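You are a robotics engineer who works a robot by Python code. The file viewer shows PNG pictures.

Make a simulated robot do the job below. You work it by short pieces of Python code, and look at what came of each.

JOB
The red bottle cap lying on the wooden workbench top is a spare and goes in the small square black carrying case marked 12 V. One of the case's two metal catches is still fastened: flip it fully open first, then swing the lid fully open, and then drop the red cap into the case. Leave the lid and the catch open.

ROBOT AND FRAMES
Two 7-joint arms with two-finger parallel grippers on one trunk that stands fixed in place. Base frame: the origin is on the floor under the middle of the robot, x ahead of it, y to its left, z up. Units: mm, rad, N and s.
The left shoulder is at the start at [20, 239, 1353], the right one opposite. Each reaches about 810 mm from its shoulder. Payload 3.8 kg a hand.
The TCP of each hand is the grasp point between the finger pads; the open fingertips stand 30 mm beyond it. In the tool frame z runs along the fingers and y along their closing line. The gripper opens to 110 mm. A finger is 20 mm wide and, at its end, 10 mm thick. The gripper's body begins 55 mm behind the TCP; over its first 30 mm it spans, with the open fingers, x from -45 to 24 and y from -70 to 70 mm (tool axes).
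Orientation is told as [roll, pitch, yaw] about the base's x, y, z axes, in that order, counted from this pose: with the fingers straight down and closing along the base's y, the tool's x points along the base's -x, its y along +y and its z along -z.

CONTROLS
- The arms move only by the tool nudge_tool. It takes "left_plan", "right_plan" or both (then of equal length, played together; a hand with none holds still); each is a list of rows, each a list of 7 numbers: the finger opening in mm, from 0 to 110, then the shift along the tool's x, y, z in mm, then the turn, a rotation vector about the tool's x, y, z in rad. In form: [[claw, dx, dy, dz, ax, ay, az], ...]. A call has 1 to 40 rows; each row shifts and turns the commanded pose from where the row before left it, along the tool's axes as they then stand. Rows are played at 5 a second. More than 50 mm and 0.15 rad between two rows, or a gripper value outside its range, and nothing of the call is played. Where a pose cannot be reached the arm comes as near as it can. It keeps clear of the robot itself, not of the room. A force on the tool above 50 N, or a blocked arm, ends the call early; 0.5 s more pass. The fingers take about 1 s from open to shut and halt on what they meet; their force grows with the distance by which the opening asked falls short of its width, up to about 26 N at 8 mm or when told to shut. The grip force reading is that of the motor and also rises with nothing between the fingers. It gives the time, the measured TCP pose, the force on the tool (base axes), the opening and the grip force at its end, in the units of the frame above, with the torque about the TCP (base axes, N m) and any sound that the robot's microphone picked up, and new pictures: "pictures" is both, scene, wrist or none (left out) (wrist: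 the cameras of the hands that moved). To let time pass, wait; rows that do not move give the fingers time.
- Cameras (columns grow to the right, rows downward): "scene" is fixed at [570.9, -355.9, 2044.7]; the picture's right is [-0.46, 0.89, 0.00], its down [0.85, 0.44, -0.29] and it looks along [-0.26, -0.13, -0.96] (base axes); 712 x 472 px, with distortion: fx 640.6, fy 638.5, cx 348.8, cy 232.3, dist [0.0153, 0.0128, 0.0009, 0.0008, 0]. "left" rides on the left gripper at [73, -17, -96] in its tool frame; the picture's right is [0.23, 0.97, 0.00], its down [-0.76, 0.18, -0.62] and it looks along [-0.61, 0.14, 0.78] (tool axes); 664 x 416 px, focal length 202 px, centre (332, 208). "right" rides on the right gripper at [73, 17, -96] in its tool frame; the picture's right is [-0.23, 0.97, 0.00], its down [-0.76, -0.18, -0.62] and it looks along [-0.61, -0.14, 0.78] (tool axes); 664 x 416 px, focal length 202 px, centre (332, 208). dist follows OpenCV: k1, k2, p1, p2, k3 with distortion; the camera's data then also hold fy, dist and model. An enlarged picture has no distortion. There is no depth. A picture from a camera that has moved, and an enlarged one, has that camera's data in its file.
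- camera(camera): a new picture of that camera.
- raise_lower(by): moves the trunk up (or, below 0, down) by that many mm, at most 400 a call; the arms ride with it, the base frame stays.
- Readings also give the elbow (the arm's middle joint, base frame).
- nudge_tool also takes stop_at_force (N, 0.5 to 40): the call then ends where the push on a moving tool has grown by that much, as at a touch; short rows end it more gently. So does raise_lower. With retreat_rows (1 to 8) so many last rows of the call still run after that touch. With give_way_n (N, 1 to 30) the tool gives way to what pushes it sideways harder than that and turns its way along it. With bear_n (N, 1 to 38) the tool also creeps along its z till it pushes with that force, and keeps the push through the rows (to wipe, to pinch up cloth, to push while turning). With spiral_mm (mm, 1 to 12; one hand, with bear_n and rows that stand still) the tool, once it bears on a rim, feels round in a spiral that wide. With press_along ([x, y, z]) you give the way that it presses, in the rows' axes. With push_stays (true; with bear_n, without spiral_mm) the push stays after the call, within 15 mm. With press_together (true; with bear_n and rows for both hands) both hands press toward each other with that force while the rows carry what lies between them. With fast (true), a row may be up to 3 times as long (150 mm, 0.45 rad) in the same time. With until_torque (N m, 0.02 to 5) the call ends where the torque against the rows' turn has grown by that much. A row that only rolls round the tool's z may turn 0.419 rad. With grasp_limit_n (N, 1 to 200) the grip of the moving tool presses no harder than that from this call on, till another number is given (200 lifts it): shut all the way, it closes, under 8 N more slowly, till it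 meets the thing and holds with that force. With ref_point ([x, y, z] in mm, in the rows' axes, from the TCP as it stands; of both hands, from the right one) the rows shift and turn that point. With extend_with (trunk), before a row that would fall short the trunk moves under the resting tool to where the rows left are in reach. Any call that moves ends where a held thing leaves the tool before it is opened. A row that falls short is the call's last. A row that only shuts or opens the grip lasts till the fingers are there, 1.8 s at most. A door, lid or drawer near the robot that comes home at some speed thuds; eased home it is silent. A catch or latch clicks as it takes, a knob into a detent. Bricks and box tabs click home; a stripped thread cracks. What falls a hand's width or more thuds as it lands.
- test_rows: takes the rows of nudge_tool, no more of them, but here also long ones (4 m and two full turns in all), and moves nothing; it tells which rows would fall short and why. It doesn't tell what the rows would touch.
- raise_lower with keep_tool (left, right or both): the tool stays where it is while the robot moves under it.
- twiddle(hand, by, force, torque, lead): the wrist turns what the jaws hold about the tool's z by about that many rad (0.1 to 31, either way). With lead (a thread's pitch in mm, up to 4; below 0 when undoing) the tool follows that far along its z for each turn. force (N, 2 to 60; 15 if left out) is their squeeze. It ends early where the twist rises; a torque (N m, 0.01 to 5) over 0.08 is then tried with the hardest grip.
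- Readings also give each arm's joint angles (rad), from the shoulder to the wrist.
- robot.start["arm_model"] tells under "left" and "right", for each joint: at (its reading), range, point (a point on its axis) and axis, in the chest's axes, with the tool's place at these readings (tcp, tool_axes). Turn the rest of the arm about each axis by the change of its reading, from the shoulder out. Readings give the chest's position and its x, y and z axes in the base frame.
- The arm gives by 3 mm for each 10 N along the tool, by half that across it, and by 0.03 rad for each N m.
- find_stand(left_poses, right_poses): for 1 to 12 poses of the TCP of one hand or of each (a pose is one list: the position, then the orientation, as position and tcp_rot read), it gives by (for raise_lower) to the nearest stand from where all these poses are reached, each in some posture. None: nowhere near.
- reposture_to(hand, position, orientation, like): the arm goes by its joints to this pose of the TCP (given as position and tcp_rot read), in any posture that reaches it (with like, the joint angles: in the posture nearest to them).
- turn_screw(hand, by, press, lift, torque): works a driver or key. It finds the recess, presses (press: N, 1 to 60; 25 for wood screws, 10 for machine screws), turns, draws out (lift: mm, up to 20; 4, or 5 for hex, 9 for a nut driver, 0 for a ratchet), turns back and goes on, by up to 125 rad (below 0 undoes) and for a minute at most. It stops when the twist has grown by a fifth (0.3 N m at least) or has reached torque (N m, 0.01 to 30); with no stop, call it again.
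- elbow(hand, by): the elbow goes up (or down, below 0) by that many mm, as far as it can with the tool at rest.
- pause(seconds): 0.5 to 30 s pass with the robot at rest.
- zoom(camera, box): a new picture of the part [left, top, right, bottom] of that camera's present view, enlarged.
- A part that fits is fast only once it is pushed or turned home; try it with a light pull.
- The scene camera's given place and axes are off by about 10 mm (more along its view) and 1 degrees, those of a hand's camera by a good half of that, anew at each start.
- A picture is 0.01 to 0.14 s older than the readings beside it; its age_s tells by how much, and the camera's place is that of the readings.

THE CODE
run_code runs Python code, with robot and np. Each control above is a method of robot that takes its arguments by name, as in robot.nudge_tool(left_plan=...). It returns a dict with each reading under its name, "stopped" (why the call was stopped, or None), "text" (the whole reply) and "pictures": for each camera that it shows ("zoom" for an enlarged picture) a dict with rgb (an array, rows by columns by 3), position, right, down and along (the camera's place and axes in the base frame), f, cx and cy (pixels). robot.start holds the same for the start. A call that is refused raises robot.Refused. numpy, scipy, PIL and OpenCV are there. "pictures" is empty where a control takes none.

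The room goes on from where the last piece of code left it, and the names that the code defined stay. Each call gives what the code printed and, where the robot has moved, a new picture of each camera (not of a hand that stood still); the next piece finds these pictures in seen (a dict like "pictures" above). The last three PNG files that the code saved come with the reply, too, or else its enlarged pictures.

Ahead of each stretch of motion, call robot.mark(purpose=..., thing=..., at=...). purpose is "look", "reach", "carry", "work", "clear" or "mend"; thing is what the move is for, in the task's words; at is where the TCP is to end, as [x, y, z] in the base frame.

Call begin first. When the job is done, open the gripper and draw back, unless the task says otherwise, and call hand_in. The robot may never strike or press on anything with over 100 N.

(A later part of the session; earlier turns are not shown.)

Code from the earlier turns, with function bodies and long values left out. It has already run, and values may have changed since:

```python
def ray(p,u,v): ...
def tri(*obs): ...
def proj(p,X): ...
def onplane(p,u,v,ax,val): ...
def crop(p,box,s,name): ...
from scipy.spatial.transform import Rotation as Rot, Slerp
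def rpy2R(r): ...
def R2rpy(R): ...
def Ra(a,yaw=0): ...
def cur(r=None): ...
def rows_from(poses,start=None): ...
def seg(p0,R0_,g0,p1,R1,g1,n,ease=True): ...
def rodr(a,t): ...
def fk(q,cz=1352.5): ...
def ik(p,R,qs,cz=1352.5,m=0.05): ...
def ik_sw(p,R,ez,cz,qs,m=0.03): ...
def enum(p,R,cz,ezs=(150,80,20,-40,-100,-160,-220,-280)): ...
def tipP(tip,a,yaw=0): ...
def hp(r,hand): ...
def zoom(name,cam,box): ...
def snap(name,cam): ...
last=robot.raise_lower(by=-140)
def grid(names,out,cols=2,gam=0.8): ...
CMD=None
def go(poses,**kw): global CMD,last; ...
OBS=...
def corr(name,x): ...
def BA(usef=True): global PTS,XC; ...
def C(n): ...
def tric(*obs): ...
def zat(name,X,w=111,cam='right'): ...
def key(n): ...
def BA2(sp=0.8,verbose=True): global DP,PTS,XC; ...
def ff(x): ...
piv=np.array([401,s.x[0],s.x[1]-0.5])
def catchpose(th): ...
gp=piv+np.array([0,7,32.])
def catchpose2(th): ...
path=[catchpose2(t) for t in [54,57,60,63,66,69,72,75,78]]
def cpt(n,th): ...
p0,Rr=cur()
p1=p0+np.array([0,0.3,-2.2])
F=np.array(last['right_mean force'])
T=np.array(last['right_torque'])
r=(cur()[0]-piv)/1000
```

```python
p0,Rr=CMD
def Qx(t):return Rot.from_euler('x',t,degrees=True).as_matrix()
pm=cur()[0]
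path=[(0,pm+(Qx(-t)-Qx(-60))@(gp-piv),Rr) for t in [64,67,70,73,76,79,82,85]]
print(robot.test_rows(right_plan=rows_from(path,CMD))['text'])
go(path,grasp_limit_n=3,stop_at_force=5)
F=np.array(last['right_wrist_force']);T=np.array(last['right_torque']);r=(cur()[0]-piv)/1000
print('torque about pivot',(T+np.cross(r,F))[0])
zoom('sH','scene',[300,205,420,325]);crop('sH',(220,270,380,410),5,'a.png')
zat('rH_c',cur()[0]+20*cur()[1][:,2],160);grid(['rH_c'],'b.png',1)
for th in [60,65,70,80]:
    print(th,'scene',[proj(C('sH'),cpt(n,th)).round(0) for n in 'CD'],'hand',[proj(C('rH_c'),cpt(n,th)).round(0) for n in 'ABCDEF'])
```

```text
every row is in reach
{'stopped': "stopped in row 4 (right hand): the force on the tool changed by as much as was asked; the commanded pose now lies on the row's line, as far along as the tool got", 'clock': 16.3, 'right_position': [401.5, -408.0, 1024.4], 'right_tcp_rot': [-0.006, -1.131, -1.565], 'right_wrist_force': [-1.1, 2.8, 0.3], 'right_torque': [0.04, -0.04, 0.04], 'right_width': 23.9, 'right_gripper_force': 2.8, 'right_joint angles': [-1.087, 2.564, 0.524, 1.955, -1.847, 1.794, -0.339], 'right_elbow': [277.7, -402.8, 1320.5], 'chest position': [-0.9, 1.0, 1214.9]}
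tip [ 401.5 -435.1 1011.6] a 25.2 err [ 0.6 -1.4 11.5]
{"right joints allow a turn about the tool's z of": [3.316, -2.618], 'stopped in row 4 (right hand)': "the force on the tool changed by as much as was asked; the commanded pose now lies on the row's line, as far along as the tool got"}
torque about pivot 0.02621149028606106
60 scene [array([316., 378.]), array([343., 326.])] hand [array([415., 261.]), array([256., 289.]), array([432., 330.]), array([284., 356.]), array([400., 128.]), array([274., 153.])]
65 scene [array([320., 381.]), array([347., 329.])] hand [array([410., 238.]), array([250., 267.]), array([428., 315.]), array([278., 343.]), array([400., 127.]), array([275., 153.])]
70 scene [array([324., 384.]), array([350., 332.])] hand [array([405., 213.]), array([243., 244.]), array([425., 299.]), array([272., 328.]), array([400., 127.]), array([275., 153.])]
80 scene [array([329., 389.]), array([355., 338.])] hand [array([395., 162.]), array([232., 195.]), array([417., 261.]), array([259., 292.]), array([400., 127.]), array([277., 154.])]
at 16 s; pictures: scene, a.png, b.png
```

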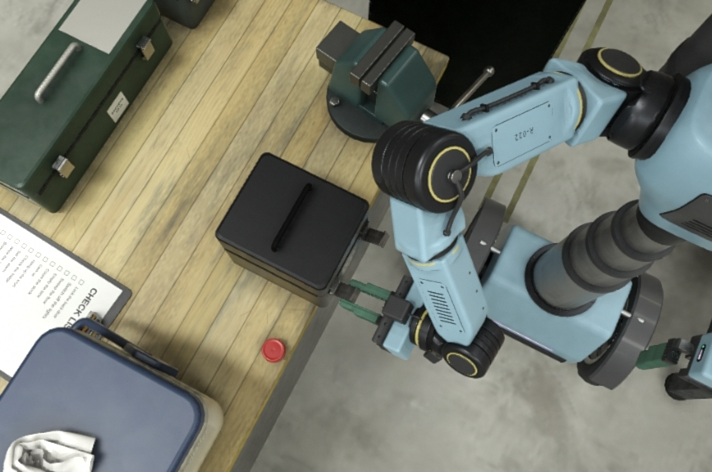

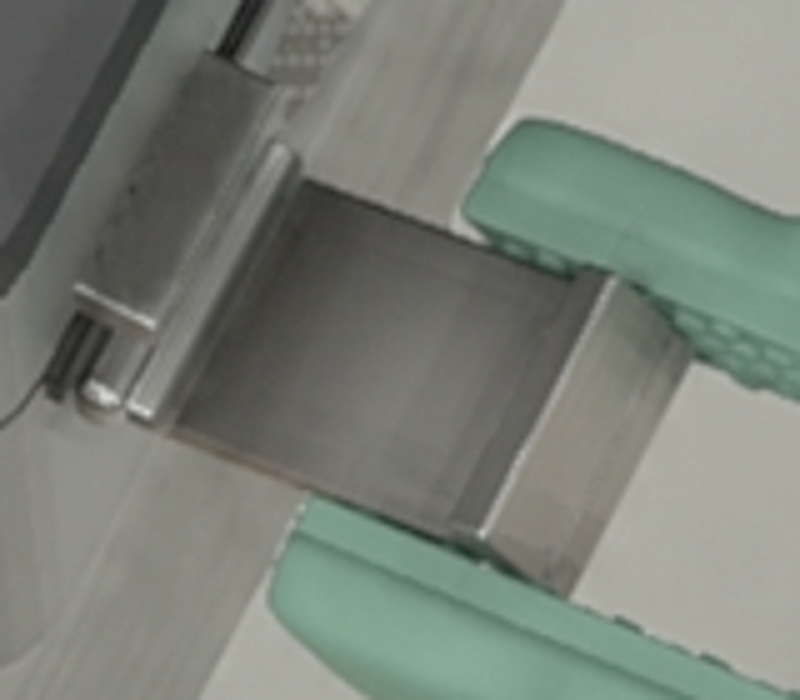

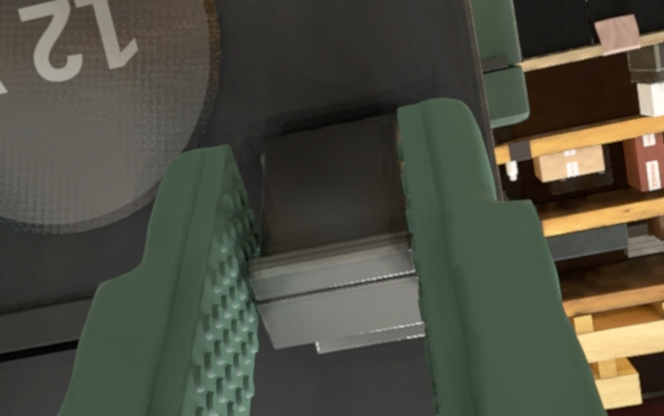

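```python
pm,Rr=cur()
d=np.array([0,0.33,-0.94])
go([(0,pm+d*s,Rr) for s in [2,4,6,6,6]])
F=np.array(last['right_mean force']);T=np.array(last['right_torque']);r=(cur()[0]-piv)/1000
print('torque about pivot',(T+np.cross(r,F))[0])
zoom('sH','scene',[300,205,420,325]);crop('sH',(220,270,380,410),5,'a.png')
zat('rH_c',cur()[0]+20*cur()[1][:,2],160);grid(['rH_c'],'b.png',1)
for th in [60,65,70,80]:
    print(th,'scene',[proj(C('sH'),cpt(n,th)).round(0) for n in 'CD'],'hand',[proj(C('rH_c'),cpt(n,th)).round(0) for n in 'ABCDEF'])
```

```text
{'stopped': None, 'clock': 17.4, 'right_position': [400.3, -407.2, 1019.3], 'right_tcp_rot': [-0.003, -1.139, -1.567], 'right_wrist_force': [-0.8, -0.8, 1.7], 'right_torque': [-0.02, 0.01, -0.12], 'right_width': 23.9, 'right_gripper_force': 3.0, 'right_joint angles': [-1.112, 2.56, 0.538, 1.95, -1.859, 1.808, -0.328], 'right_elbow': [281.1, -404.1, 1317.6], 'chest position': [-0.8, 0.7, 1215.0]}
tip [ 400.3 -434.4 1006.7] a 24.7 err [-1.2 -1.2  0.5]
{'left_mean force': [-0.13, 0.02, 0.09], 'right_mean force': [1.27, -0.97, 3.26], "right joints allow a turn about the tool's z of": [3.316, -2.618]}
torque about pivot 0.14490085776822176
60 scene [array([316., 378.]), array([343., 326.])] hand [array([430., 292.]), array([273., 320.]), array([446., 356.]), array([300., 383.]), array([413., 152.]), array([288., 176.])]
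65 scene [array([320., 381.]), array([347., 329.])] hand [array([425., 270.]), array([267., 299.]), array([443., 343.]), array([294., 370.]), array([413., 151.]), array([289., 176.])]
70 scene [array([324., 384.]), array([350., 332.])] hand [array([420., 246.]), array([261., 276.]), array([440., 328.]), array([288., 356.]), array([413., 150.]), array([289., 176.])]
80 scene [array([329., 389.]), array([355., 338.])] hand [array([410., 196.]), array([249., 228.]), array([432., 292.]), array([276., 322.]), array([413., 150.]), array([291., 176.])]
at 17 s; pictures: scene, right, a.png, b.png
```

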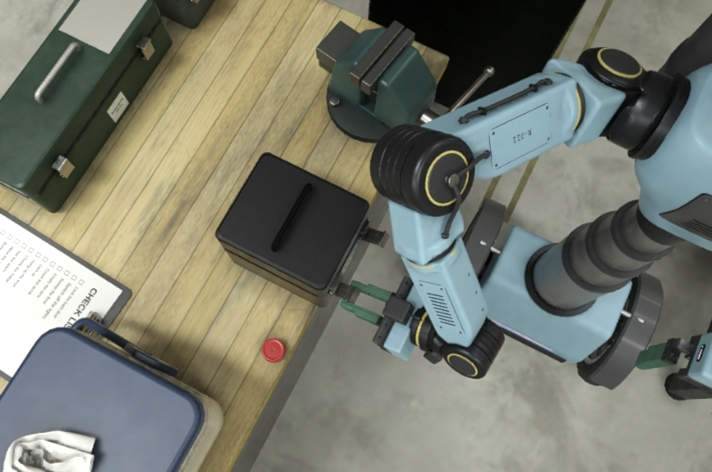

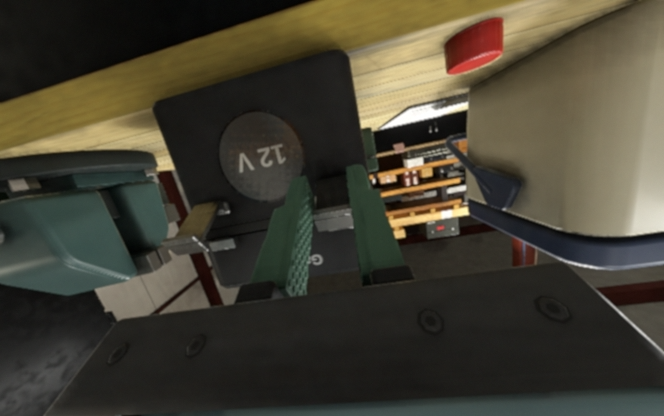

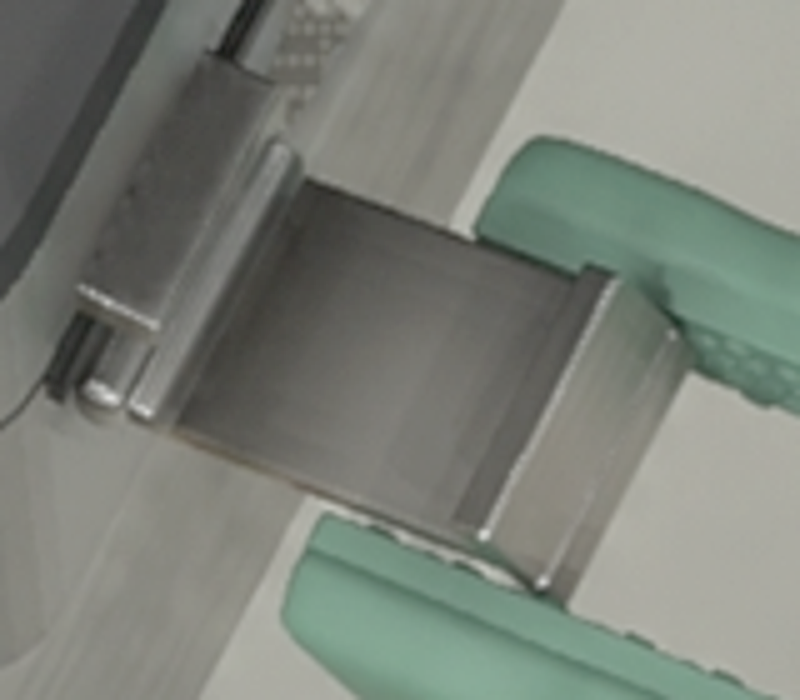

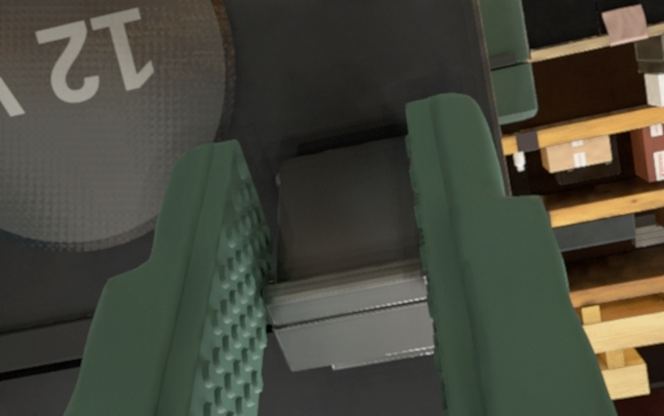

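```python
zat('rH_k',[305,-458,1055],111);zat('rH_k2',[401,-458,1060],130)
zoom('s_back','scene',[195,190,314,300])
grid(['rH_k','rH_k2'],'a.png',2,0.55);grid(['s_back','s1'],'b.png',2,0.6);grid(['l1','r1'],'c.png',2,0.6)
print([proj(C('rH_k'),PTS[n]) for n in 'KLM'])
```

```text
[array([331.55, 171.89]), array([202.43, 198.11]), array([355.78, 152.54])]
at 17 s; pictures: a.png, b.png, c.png
```

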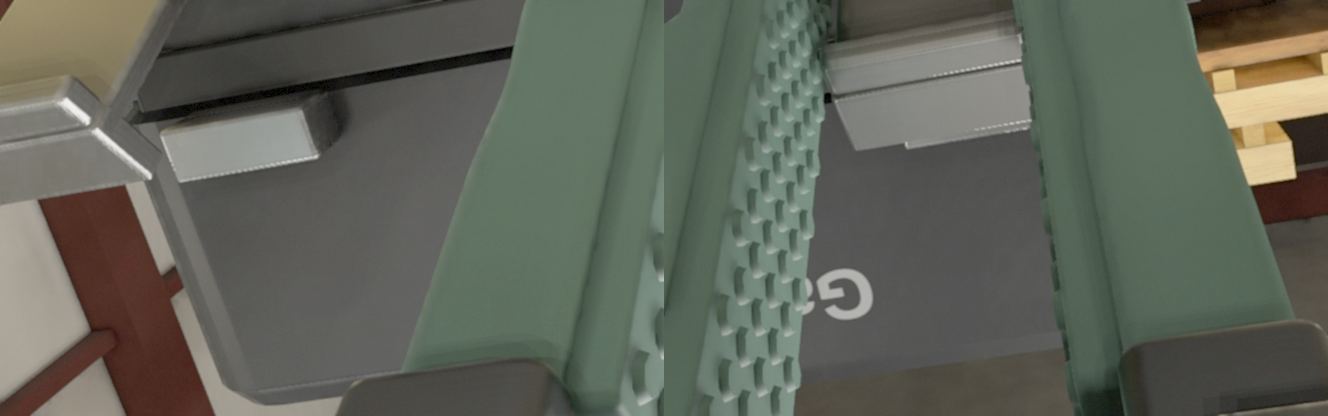

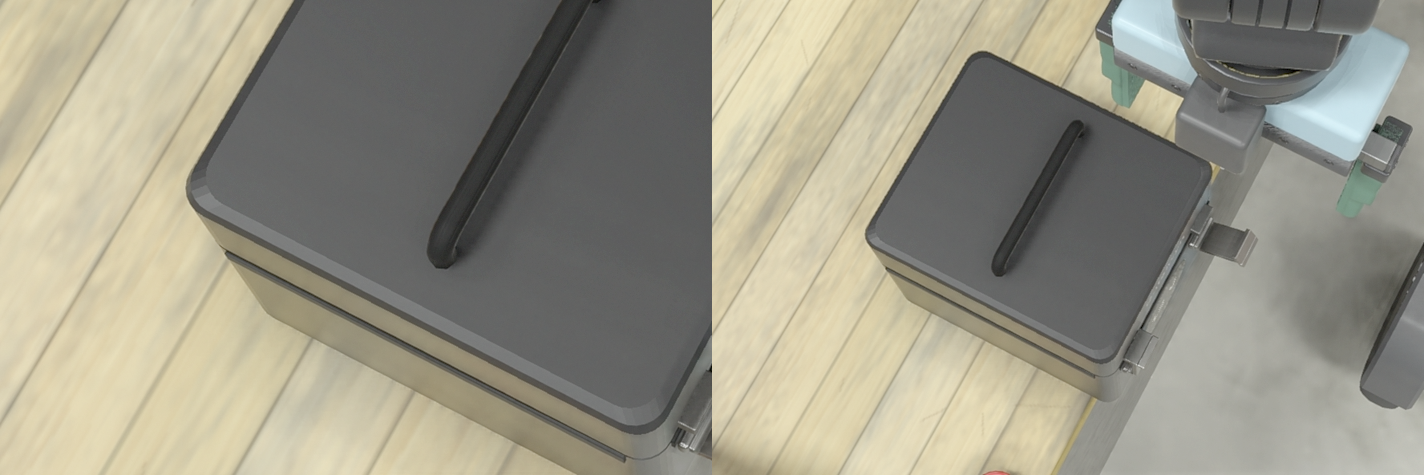

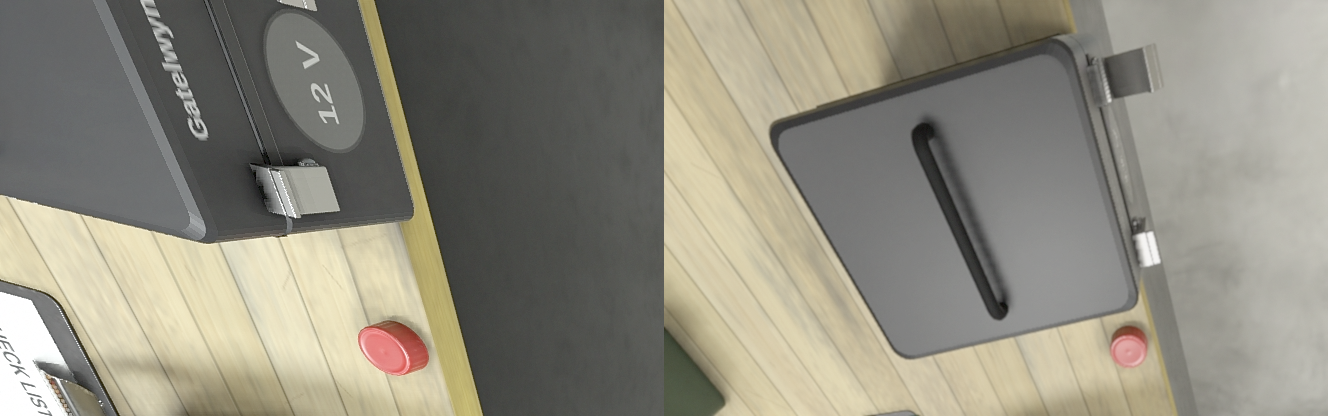

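```python
OBS['K'].append(('rH_k',319,157));OBS['L'].append(('rH_k',180,182));OBS['M'].append(('rH_k',341,137))
OBS['F'].append(('rH_c',281,160));OBS['F'].append(('rG_c',270,125));OBS['E'].append(('rG_c',402,99))
BA2()
c=C('rH_k');yf=PTS['M'][1]
print('keeper lower outer',onplane(c,303,107,1,PTS['K'][1]),onplane(c,160,132,1,PTS['K'][1]),'lower inner',onplane(c,327,91,1,yf))
print('seam',onplane(c,400,66,1,yf),onplane(c,400,79,1,yf),'bead low',onplane(c,400,14,1,yf+1.5))
print('top of the face',onplane(c,300,388,1,yf),onplane(c,300,402,1,yf-2),onplane(C('rH_k2'),280,353,1,yf),onplane(C('rH_k2'),280,368,1,yf-2))
print('bottom',onplane(C('lB_c'),520,140,1,yf))
print('corners',tric(('s1',161,235),('r1',240,354)),tric(('s1',268,56),('r1',115,133)),tric(('s1',395,354),('l1',197,232),('r1',463,298)))
print('handle',tric(('s1',287,269),('r1',334,313)),tric(('s1',364,126),('r1',257,133)))
for z in [1090,1095]:
  print(z,'back edge',onplane(C('s_back'),245,80,2,z-4),onplane(C('r1'),160,255,2,z-4),onplane(C('rB_lid'),120,290,2,z-4),'side +x',onplane(C('s_back'),400,320,2,z-4),'side -x',onplane(C('r1'),250,78,2,z-4))
print('bead ends on +x side',onplane(C('s_back'),226,252,2,1041),onplane(C('s_back'),626,458,2,1041))
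```

```text
rms 1.03 max 6.21 finger [-0.68  0.86  1.05]
[[ -2.66  -1.93 -21.4    0.98  -0.91  -0.34]
 [  3.95   5.81  -3.19  -0.83  -0.04  -0.05]
 [ -6.32   0.99  14.92  -0.42  -0.22   0.25]]
[356.8, -20.0, 1437.1] [-0.09 -0.03  0.01 -0.03 -0.02 -0.03]
[357.4, -18.9, 1298.7] [ 0.03  0.2  -0.    0.07  0.01  0.03]
[342.8, -427.3, 1246.0] [-0.3  -1.01  0.35 -0.07  0.04 -0.05]
[343.5, -427.7, 1387.2] [ 0.15  0.1   0.25  0.02 -0.01 -0.07]
[393.0, -436.7, 1155.4] [ 0.92  0.03 -0.73 -0.03 -0.02  0.03]
[400.0, -440.9, 1098.0] [-0.14  1.15 -0.78  0.   -0.    0.04]
[400.3, -407.2, 1019.3] [-0.24 -0.58  0.75 -0.   -0.03  0.03]
[400.9, -407.8, 1027.0] [-0.36  0.13  0.19 -0.   -0.   -0.01]
A [ 412.6 -446.  1048.5]
B [ 389.6 -445.9 1048.3]
C [ 412.8 -461.  1048. ]
D [ 389.5 -461.1 1048.1]
E [ 413.1 -452.  1006.2]
F [ 389.6 -452.3 1005.4]
G [ 310.1 -425.5 1032.5]
H [ 286.9 -425.3 1032.6]
I [ 310.2 -418.  1019.4]
J [ 287.  -417.6 1020.1]
K [ 309.  -455.1 1044.8]
L [ 287.7 -455.2 1044.9]
M [ 309.  -461.6 1044.6]
cap [ 530.5 -509.6  937.8]
keeper lower outer [ 309.3 -455.1 1036.8] [ 287.  -455.1 1036.6] lower inner [ 309.1 -461.6 1037. ]
seam [ 321.2 -461.6 1035.4] [ 320.6 -461.6 1037.3] bead low [ 324.6 -460.1 1027.5]
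top of the face [ 288.1 -461.6 1083.6] [ 285.5 -463.6 1087.2] [ 386.8 -461.6 1084.5] [ 385.8 -463.6 1088.5]
bottom [ 392.3 -461.6  924.3]
corners (array([ 421.1, -646.1, 1084.7]), [0.3, 0.3]) (array([ 273.8, -645.9, 1080.6]), [0.8, 0.8]) (array([ 420.9, -470. , 1086.2]), [1.9, 2.1, 2.9])
handle (array([ 404.4, -558.5, 1095.4]), [1.3, 1.3]) (array([ 292.9, -558.5, 1094.4]), [0.7, 0.7])
1090 back edge [ 378.8 -652.6 1086. ] [ 342.6 -658.9 1086. ] [ 338.5 -654.5 1086. ] side +x [ 430.4 -560.8 1086. ] side -x [ 268.6 -551.7 1086. ]
1095 back edge [ 379.8 -651.  1091. ] [ 341.7 -655.6 1091. ] [ 337.2 -649.4 1091. ] side +x [ 431.2 -559.7 1091. ] side -x [ 268.6 -549.8 1091. ]
bead ends on +x side [ 430.5 -639.8 1041. ] [ 431.4 -473.4 1041. ]
at 17 s; pictures: none, as the robot has not moved
```

```python
p0,Rr=CMD
pk,Rk=tipP([401,-456.3,1036.4],24)
pv,_=tipP([401,-449,1033],24)
robot.mark(purpose='reach',thing='lid of the black case',at=list(map(float,pk)))
path=[(37,p0,Rr)]+seg(p0,Rr,37,pv,Rk,37,3)
print(robot.test_rows(right_plan=rows_from(path+[(37,pk,Rk)],CMD))['text'])
go(path,grasp_limit_n=200)
go([(34,pv+(pk-pv)*s,Rk) for s in [.4,.7,.88,1]],stop_at_force=4)
zat('rI_k',[401,-458,1041],130);zoom('sI','scene',[300,235,400,302])
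grid(['rI_k'],'a.png',1,0.6);grid(['sI'],'b.png',1,0.6)
```

```text
every row is in reach
{'stopped': None, 'clock': 19.3, 'right_position': [398.2, -421.5, 1045.9], 'right_tcp_rot': [0.013, -1.155, -1.587], 'right_wrist_force': [0.1, 0.3, 0.5], 'right_torque': [0.02, 0.02, -0.01], 'right_width': 37.1, 'right_gripper_force': 0.1, 'right_joint angles': [-1.026, 2.525, 0.504, 1.979, -1.866, 1.824, -0.372], 'right_elbow': [269.6, -412.2, 1330.9], 'chest position': [-0.9, 0.7, 1215.0]}
tip [ 398.1 -448.9 1033.8] a 23.8 err [-2.8  0.1  0.7]
{"right joints allow a turn about the tool's z of": [3.316, -2.618]}
{'stopped': None, 'clock': 20.4, 'right_position': [399.7, -428.4, 1048.9], 'right_tcp_rot': [0.013, -1.157, -1.587], 'right_wrist_force': [-0.5, 0.5, -0.7], 'right_torque': [0.0, -0.05, 0.03], 'right_width': 33.9, 'right_gripper_force': 0.1, 'right_joint angles': [-1.016, 2.515, 0.49, 1.974, -1.878, 1.815, -0.389], 'right_elbow': [264.9, -416.5, 1335.8], 'chest position': [-0.8, 0.6, 1215.0]}
tip [ 399.6 -455.9 1036.8] a 23.7 err [-1.3  0.5  0.3]
{"right joints allow a turn about the tool's z of": [3.491, -2.618]}
at 20 s; pictures: scene, right, a.png, b.png
```

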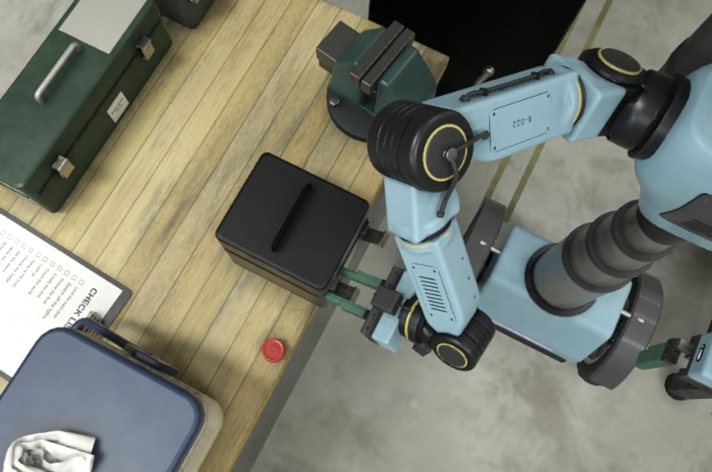

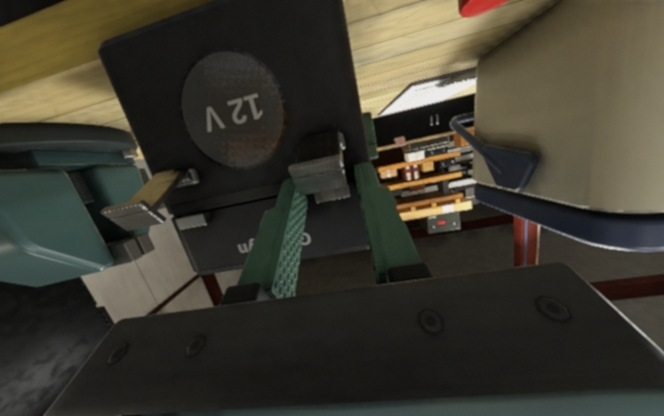

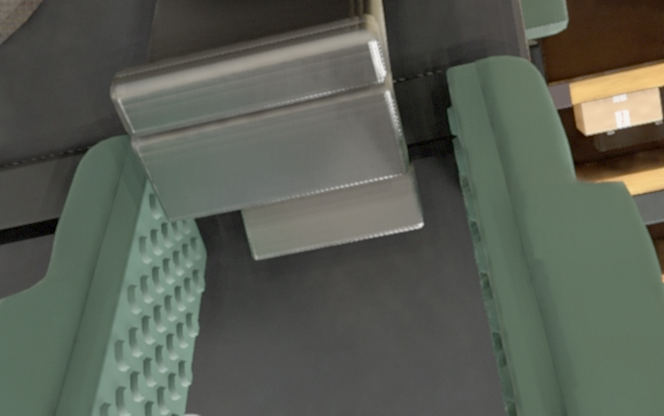

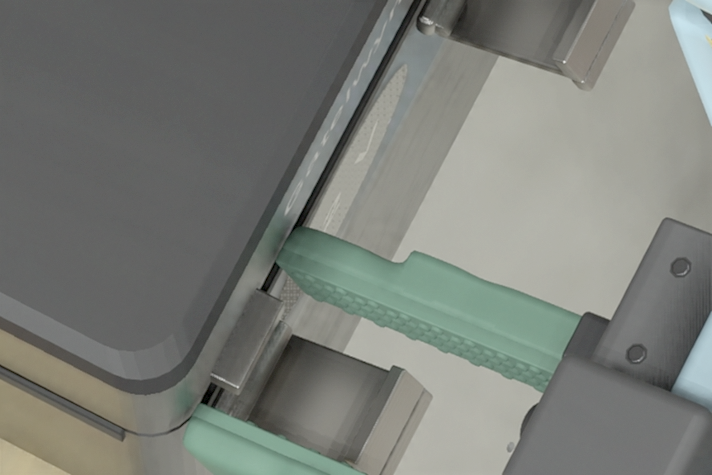

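```python
pk2=pk+np.array([0.3,-0.6,0])
go([(0,pk2,Rk)])
print('width',last['right_width'])
kp=np.array([401,-457.5,1041.5])   # middle of the gripped patch
hinge=np.array([401,-655.,1037])
kt=Rk.T@(kp-pk2)                  # patch in tool axes
def a_of(th): return np.interp(th,[0,30,55,80,100,120],[24,50,68,76,74,62])
def lidpose(th,h=None):
    h=hinge if h is None else h
    R=Ra(a_of(th));k=h+Qx(th)@(kp-h);return (0,k-R@kt,R)
print(robot.test_rows(right_plan=rows_from([lidpose(t) for t in range(5,121,5)],CMD))['text'])
if 18<last['right_width']<24:
    robot.mark(purpose='work',thing='lid of the black case',at=list(map(float,lidpose(100)[1])))
    go([lidpose(t) for t in [1,3,6,10,15,20,25]],stop_at_force=12)
zoom('sJ','scene',[200,130,410,340])
zat('rJ_k',cur()[0]+30*cur()[1][:,2],130)
```

```text
{'stopped': None, 'clock': 21.0, 'right_position': [400.6, -429.2, 1048.0], 'right_tcp_rot': [0.013, -1.155, -1.587], 'right_wrist_force': [0.9, 2.5, 0.4], 'right_torque': [-0.01, -0.01, 0.03], 'right_width': 21.5, 'right_gripper_force': 25.6, 'right_joint angles': [-1.012, 2.513, 0.49, 1.974, -1.878, 1.813, -0.391], 'right_elbow': [264.9, -416.5, 1335.8], 'chest position': [-0.9, 1.0, 1215.0]}
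tip [ 400.5 -456.6 1035.9] a 23.8 err [-0.7  0.3 -0.6]
{"right joints allow a turn about the tool's z of": [3.491, -2.618]}
width 21.5
every row is in reach
{'stopped': None, 'clock': 25.3, 'right_position': [400.5, -454.2, 1139.8], 'right_tcp_rot': [0.003, -0.769, -1.567], 'right_wrist_force': [2.1, -3.3, -3.0], 'right_torque': [0.11, -0.06, 0.07], 'right_width': 21.5, 'right_gripper_force': 25.9, 'right_joint angles': [-0.635, 2.231, 0.559, 1.969, -1.716, 1.744, -0.819], 'right_elbow': [164.6, -483.4, 1367.4], 'chest position': [0.2, -1.2, 1213.6]}
tip [ 400.7 -475.1 1118.2] a 45.9 err [-0.8  0.3 -1.7]
{"right joints allow a turn about the tool's z of": [3.84, -2.094]}
at 25 s; pictures: scene, right, 094_zoom.png, 096_zoom.png
```

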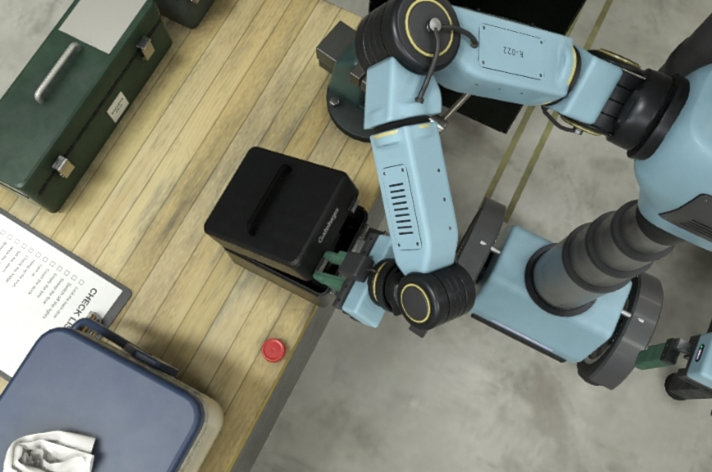

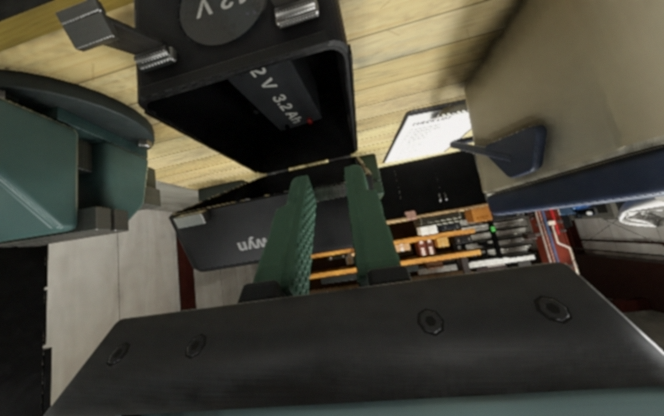

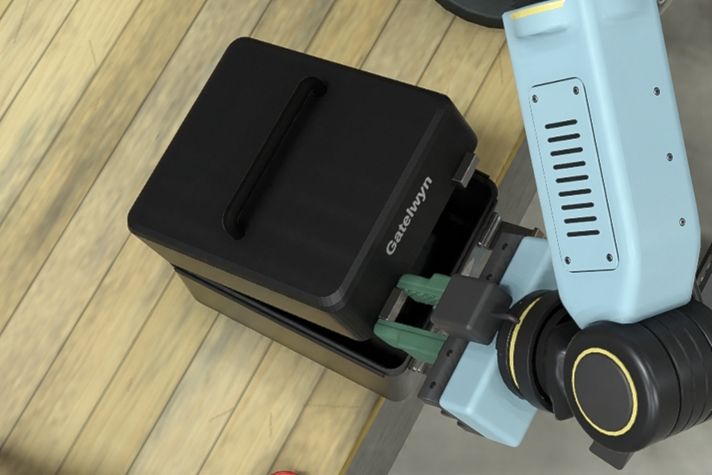

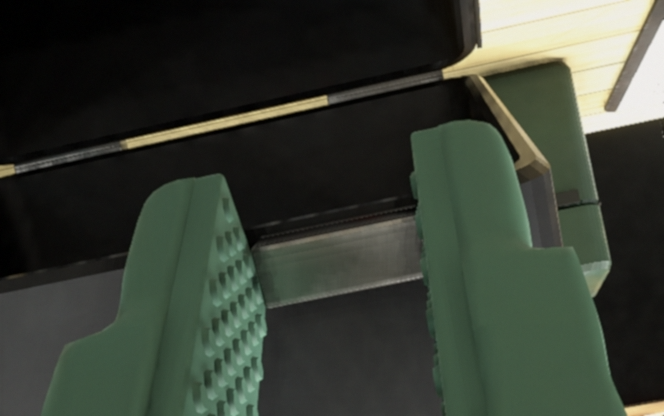

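```python
zat('rJ_h',[380,-655,1037],111);zoom('sJ2','scene',[195,190,314,300])
grid(['rJ_h'],'a.png',1,0.55);grid(['sJ2','s_back'],'b.png',2,0.55)
for y in [-654,-657,-660]:
    print(y,[onplane(C('rJ_k'),u,v,1,y) for u,v in [(330,99),(442,75),(20,168),(120,148)]])
print(proj(C('rJ_h'),[400,-657,1037]),proj(C('rJ_h'),[400,-657,1033]))
```

```text
-654 [array([ 382.6, -654. , 1035.1]), array([ 417.6, -654. , 1035.5]), array([ 279.7, -654. , 1034.8]), array([ 313.7, -654. , 1035.6])]
-657 [array([ 382.3, -657. , 1033.9]), array([ 417.7, -657. , 1034.3]), array([ 278.3, -657. , 1033.6]), array([ 312.7, -657. , 1034.4])]
-660 [array([ 381.9, -660. , 1032.8]), array([ 417.7, -660. , 1033.2]), array([ 276.9, -660. , 1032.4]), array([ 311.7, -660. , 1033.3])]
[406.99 194.1 ] [404.35 179.84]
at 25 s; pictures: a.png, b.png
```

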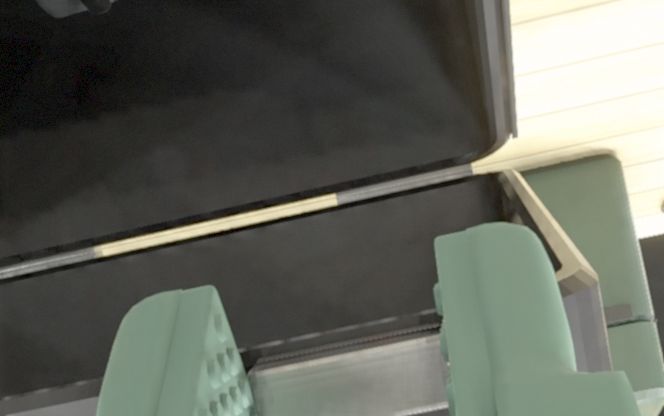

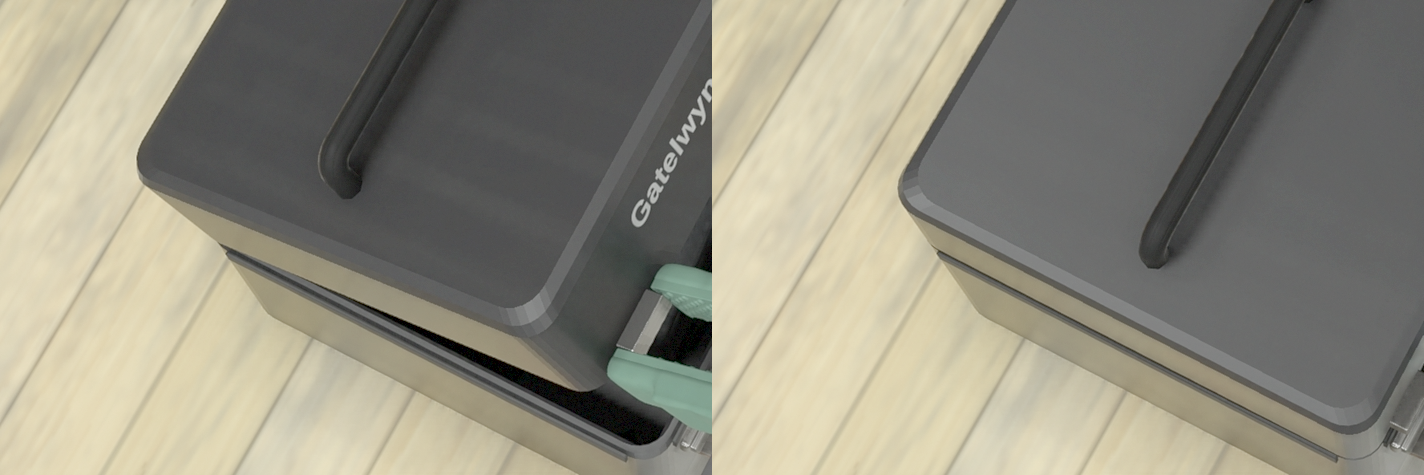

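```python
hinge=np.array([401,-657.5,1034.3])
def radial(th):
    F=np.array(last['right_wrist_force']);t=np.radians(th+2)
    print('radial',round(F[1]*np.cos(t)+F[2]*np.sin(t),1),'tangential',round(-F[1]*np.sin(t)+F[2]*np.cos(t),1))
go([lidpose(t) for t in [28,32,36,40,44,48,52,56,59]])
radial(59)
zoom('sK','scene',[180,110,420,340])
zat('rK_k',cur()[0]+30*cur()[1][:,2],130)
```

```text
{'stopped': None, 'clock': 27.6, 'right_position': [400.2, -547.1, 1233.4], 'right_tcp_rot': [0.002, -0.364, -1.567], 'right_wrist_force': [0.2, 0.6, 0.2], 'right_torque': [0.05, 0.12, 0.03], 'right_width': 21.5, 'right_gripper_force': 26.1, 'right_joint angles': [-0.426, 2.044, 0.625, 1.52, -1.51, 1.796, -1.419], 'right_elbow': [108.4, -517.2, 1351.2], 'chest position': [-0.7, -0.7, 1213.7]}
tip [ 400.3 -557.8 1205.4] a 69.1 err [-1.1 -1.1 -0.9]
{"right joints allow a turn about the tool's z of": [4.363, -1.571]}
radial 0.5 tangential -0.4
at 28 s; pictures: scene, right, 102_zoom.png, 104_zoom.png
```

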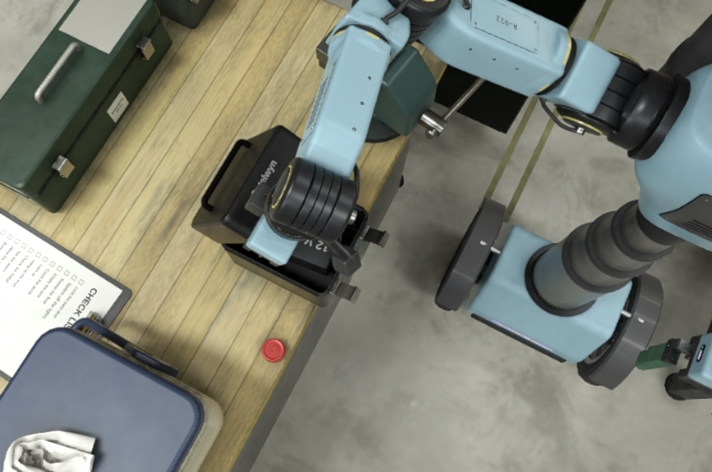

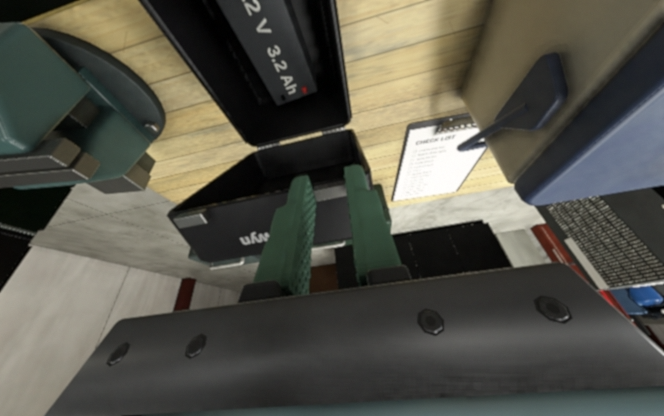

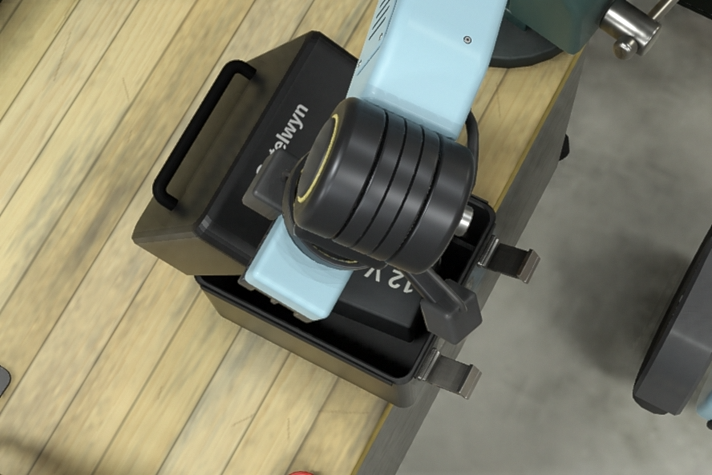

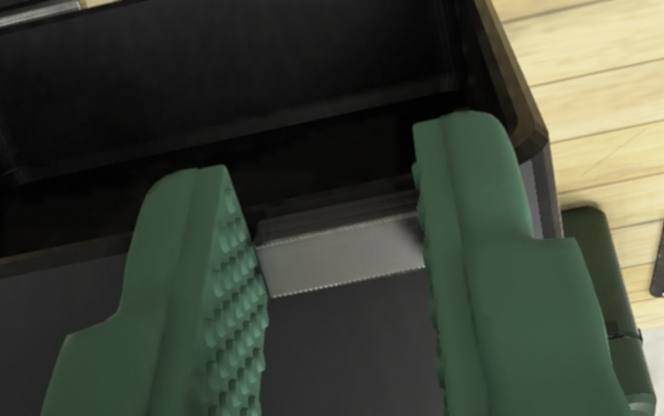

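```python
zoom('sK2','scene',[195,190,314,300]);zoom('sK3','scene',[300,205,420,325])
zat('rK_h',[350,-655,1035],130)
grid(['sK2','s_back','sK3','sH'],'a.png',2,0.55);grid(['rK_h'],'b.png',1,0.55)
print(proj(C('rK_h'),[382.3,-657.5,1034.3]),proj(C('rK_h'),[417.7,-657.5,1034.3]),proj(C('rK_h'),[312.7,-657.5,1034.3]))
```

```text
[439.09 187.82] [556.62 159.41] [218.46 241.14]
at 28 s; pictures: a.png, b.png
```

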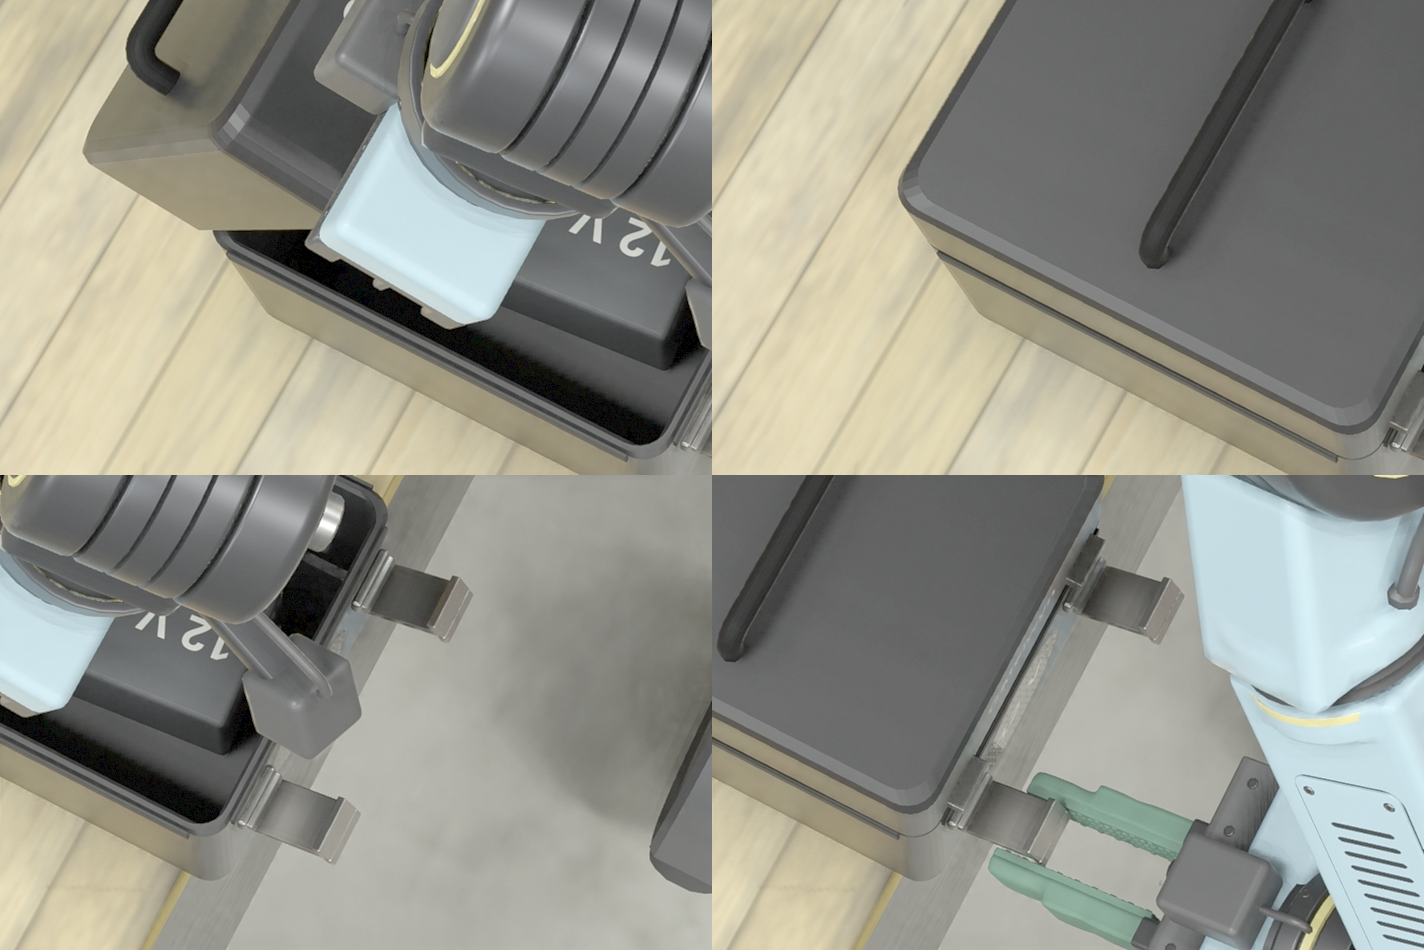

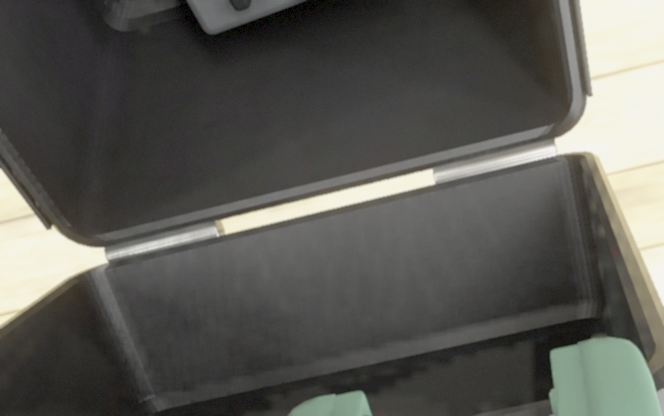

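```python
print(tric(('rK_h',435,177),('rJ_k',330,99)),tric(('rK_h',555,148),('rJ_k',442,75)),tric(('rK_h',218,229),('rJ_k',120,148)))
hinge=np.array([401,-657.,1034.5])
go([lidpose(t) for t in [63,67,71,75,79,82,85]])
radial(85)
F=np.array(last['right_wrist_force'])
if np.linalg.norm(F)<7:
    go([lidpose(t) for t in np.arange(86,112.1,1.0)],stop_at_force=5)
    p,R=cur();k=p+R@kt-hinge;k0=kp-hinge
    th=np.degrees(np.arctan2(k[2],k[1])-np.arctan2(k0[2],k0[1]));print('lid angle',th);radial(th)
zoom('sL','scene',[150,90,410,340])
zat('rL_k',cur()[0]+30*cur()[1][:,2],130)
```

```text
(array([ 382.5, -652.4, 1035.7]), [0.2, 0.2]) (array([ 417.7, -652.1, 1036.2]), [0.1, 0.1]) (array([ 315. , -651.4, 1036.5]), [0.4, 0.4])
{'stopped': None, 'clock': 29.3, 'right_position': [400.3, -635.2, 1258.5], 'right_tcp_rot': [0.002, -0.246, -1.57], 'right_wrist_force': [1.7, 0.1, -8.6], 'right_torque': [0.15, -0.01, 0.0], 'right_width': 21.8, 'right_gripper_force': 26.2, 'right_joint angles': [-0.517, 2.07, 0.667, 1.07, -1.477, 1.798, -1.801], 'right_elbow': [126.3, -512.5, 1353.3], 'chest position': [0.6, -1.1, 1216.3]}
tip [ 400.4 -642.5 1229.4] a 75.9 err [-1.  -0.5 -1.7]
{"right joints allow a turn about the tool's z of": [4.712, -1.047]}
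radial -8.6 tangential -0.5
at 29 s; pictures: scene, right, 111_zoom.png, 113_zoom.png
```

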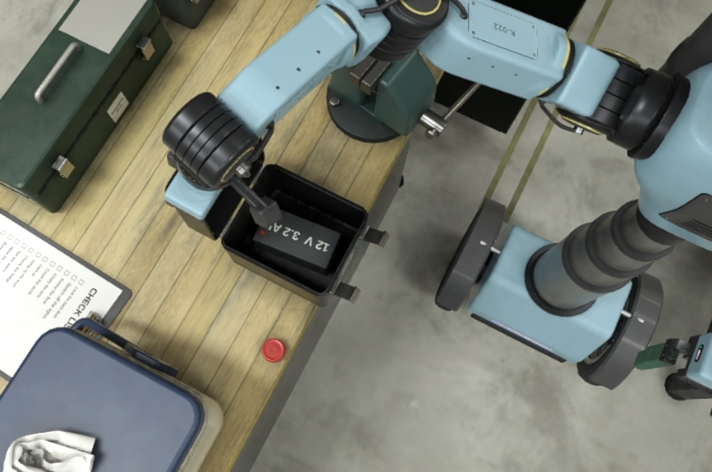

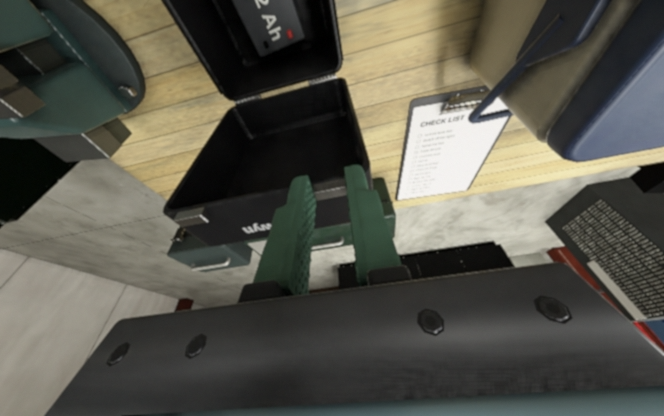

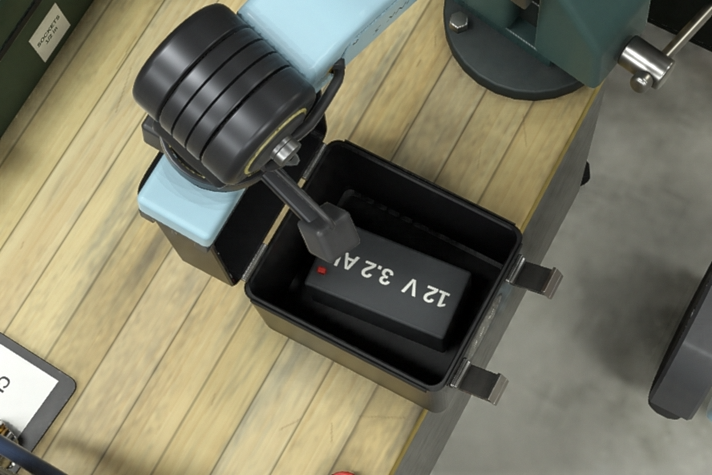

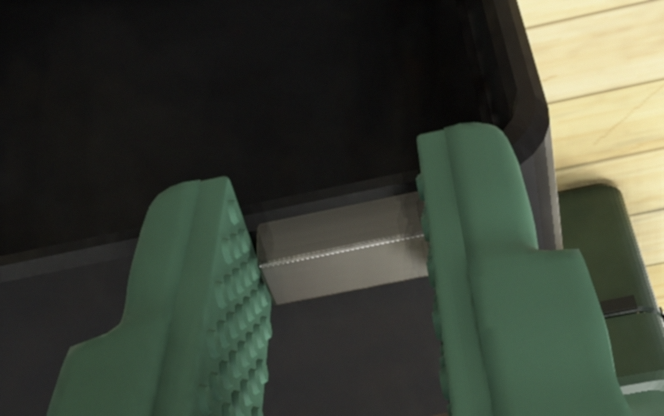

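```python
def a_of(th): return np.interp(th,[85,92,100,110,120],[75.5,79,79,74,64])
def lidpose2(th,dr):
    g,p,R=lidpose(th);t=np.radians(th+2);return g,p+dr*np.array([0,np.cos(t),np.sin(t)]),R
drf=lambda th:-2.6-0.07*(th-88)
path=[lidpose2(t,drf(t)) for t in np.arange(89,118.1,1.0)]
print(robot.test_rows(right_plan=rows_from(path,CMD))['text'])
go([lidpose2(86.5,-1.6),lidpose2(88,-2.6)]);radial(88)
def lidang():
    p,R=cur();k=p+R@kt-hinge;k0=kp-hinge
    return np.degrees(np.arctan2(k[2],k[1])-np.arctan2(k0[2],k0[1]))
if np.linalg.norm(last['right_wrist_force'])<6:
    go(path,stop_at_force=5);th=lidang();print('lid angle',th);radial(th)
zoom('sM','scene',[150,90,410,340])
zat('rM_k',cur()[0]+30*cur()[1][:,2],130)
```

```text
every row is in reach
{'stopped': None, 'clock': 30.0, 'right_position': [400.0, -646.7, 1258.5], 'right_tcp_rot': [0.002, -0.227, -1.571], 'right_wrist_force': [-0.8, 0.2, -4.8], 'right_torque': [0.13, 0.04, 0.0], 'right_width': 21.7, 'right_gripper_force': 26.5, 'right_joint angles': [-0.545, 2.082, 0.668, 0.997, -1.456, 1.789, -1.857], 'right_elbow': [128.8, -510.8, 1350.5], 'chest position': [0.1, -0.6, 1216.4]}
tip [ 400.1 -653.5 1229.3] a 77.0 err [-1.3 -0.8  0.3]
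{"right joints allow a turn about the tool's z of": [4.887, -1.047]}
radial -4.8 tangential -0.2
{'stopped': "stopped in row 18 (right hand): the force on the tool changed by as much as was asked; the commanded pose now lies on the row's line, as far along as the tool got", 'clock': 34.1, 'right_position': [399.6, -699.5, 1250.1], 'right_tcp_rot': [0.002, -0.241, -1.573], 'right_wrist_force': [2.0, 0.4, -2.3], 'right_torque': [-0.05, 0.06, -0.03], 'right_width': 21.7, 'right_gripper_force': 26.4, 'right_joint angles': [-0.681, 2.143, 0.654, 0.691, -1.417, 1.716, -2.084], 'right_elbow': [160.9, -499.3, 1348.7], 'chest position': [0.5, 0.1, 1216.6]}
tip [ 399.6 -706.7 1221. ] a 76.2 err [-1.7 38.9 22.8]
{"right joints allow a turn about the tool's z of": [5.061, -0.873], 'stopped in row 18 (right hand)': "the force on the tool changed by as much as was asked; the commanded pose now lies on the row's line, as far along as the tool got"}
lid angle 103.94227744646092
radial -2.3 tangential 0.2
at 34 s; pictures: scene, right, 118_zoom.png, 120_zoom.png
```

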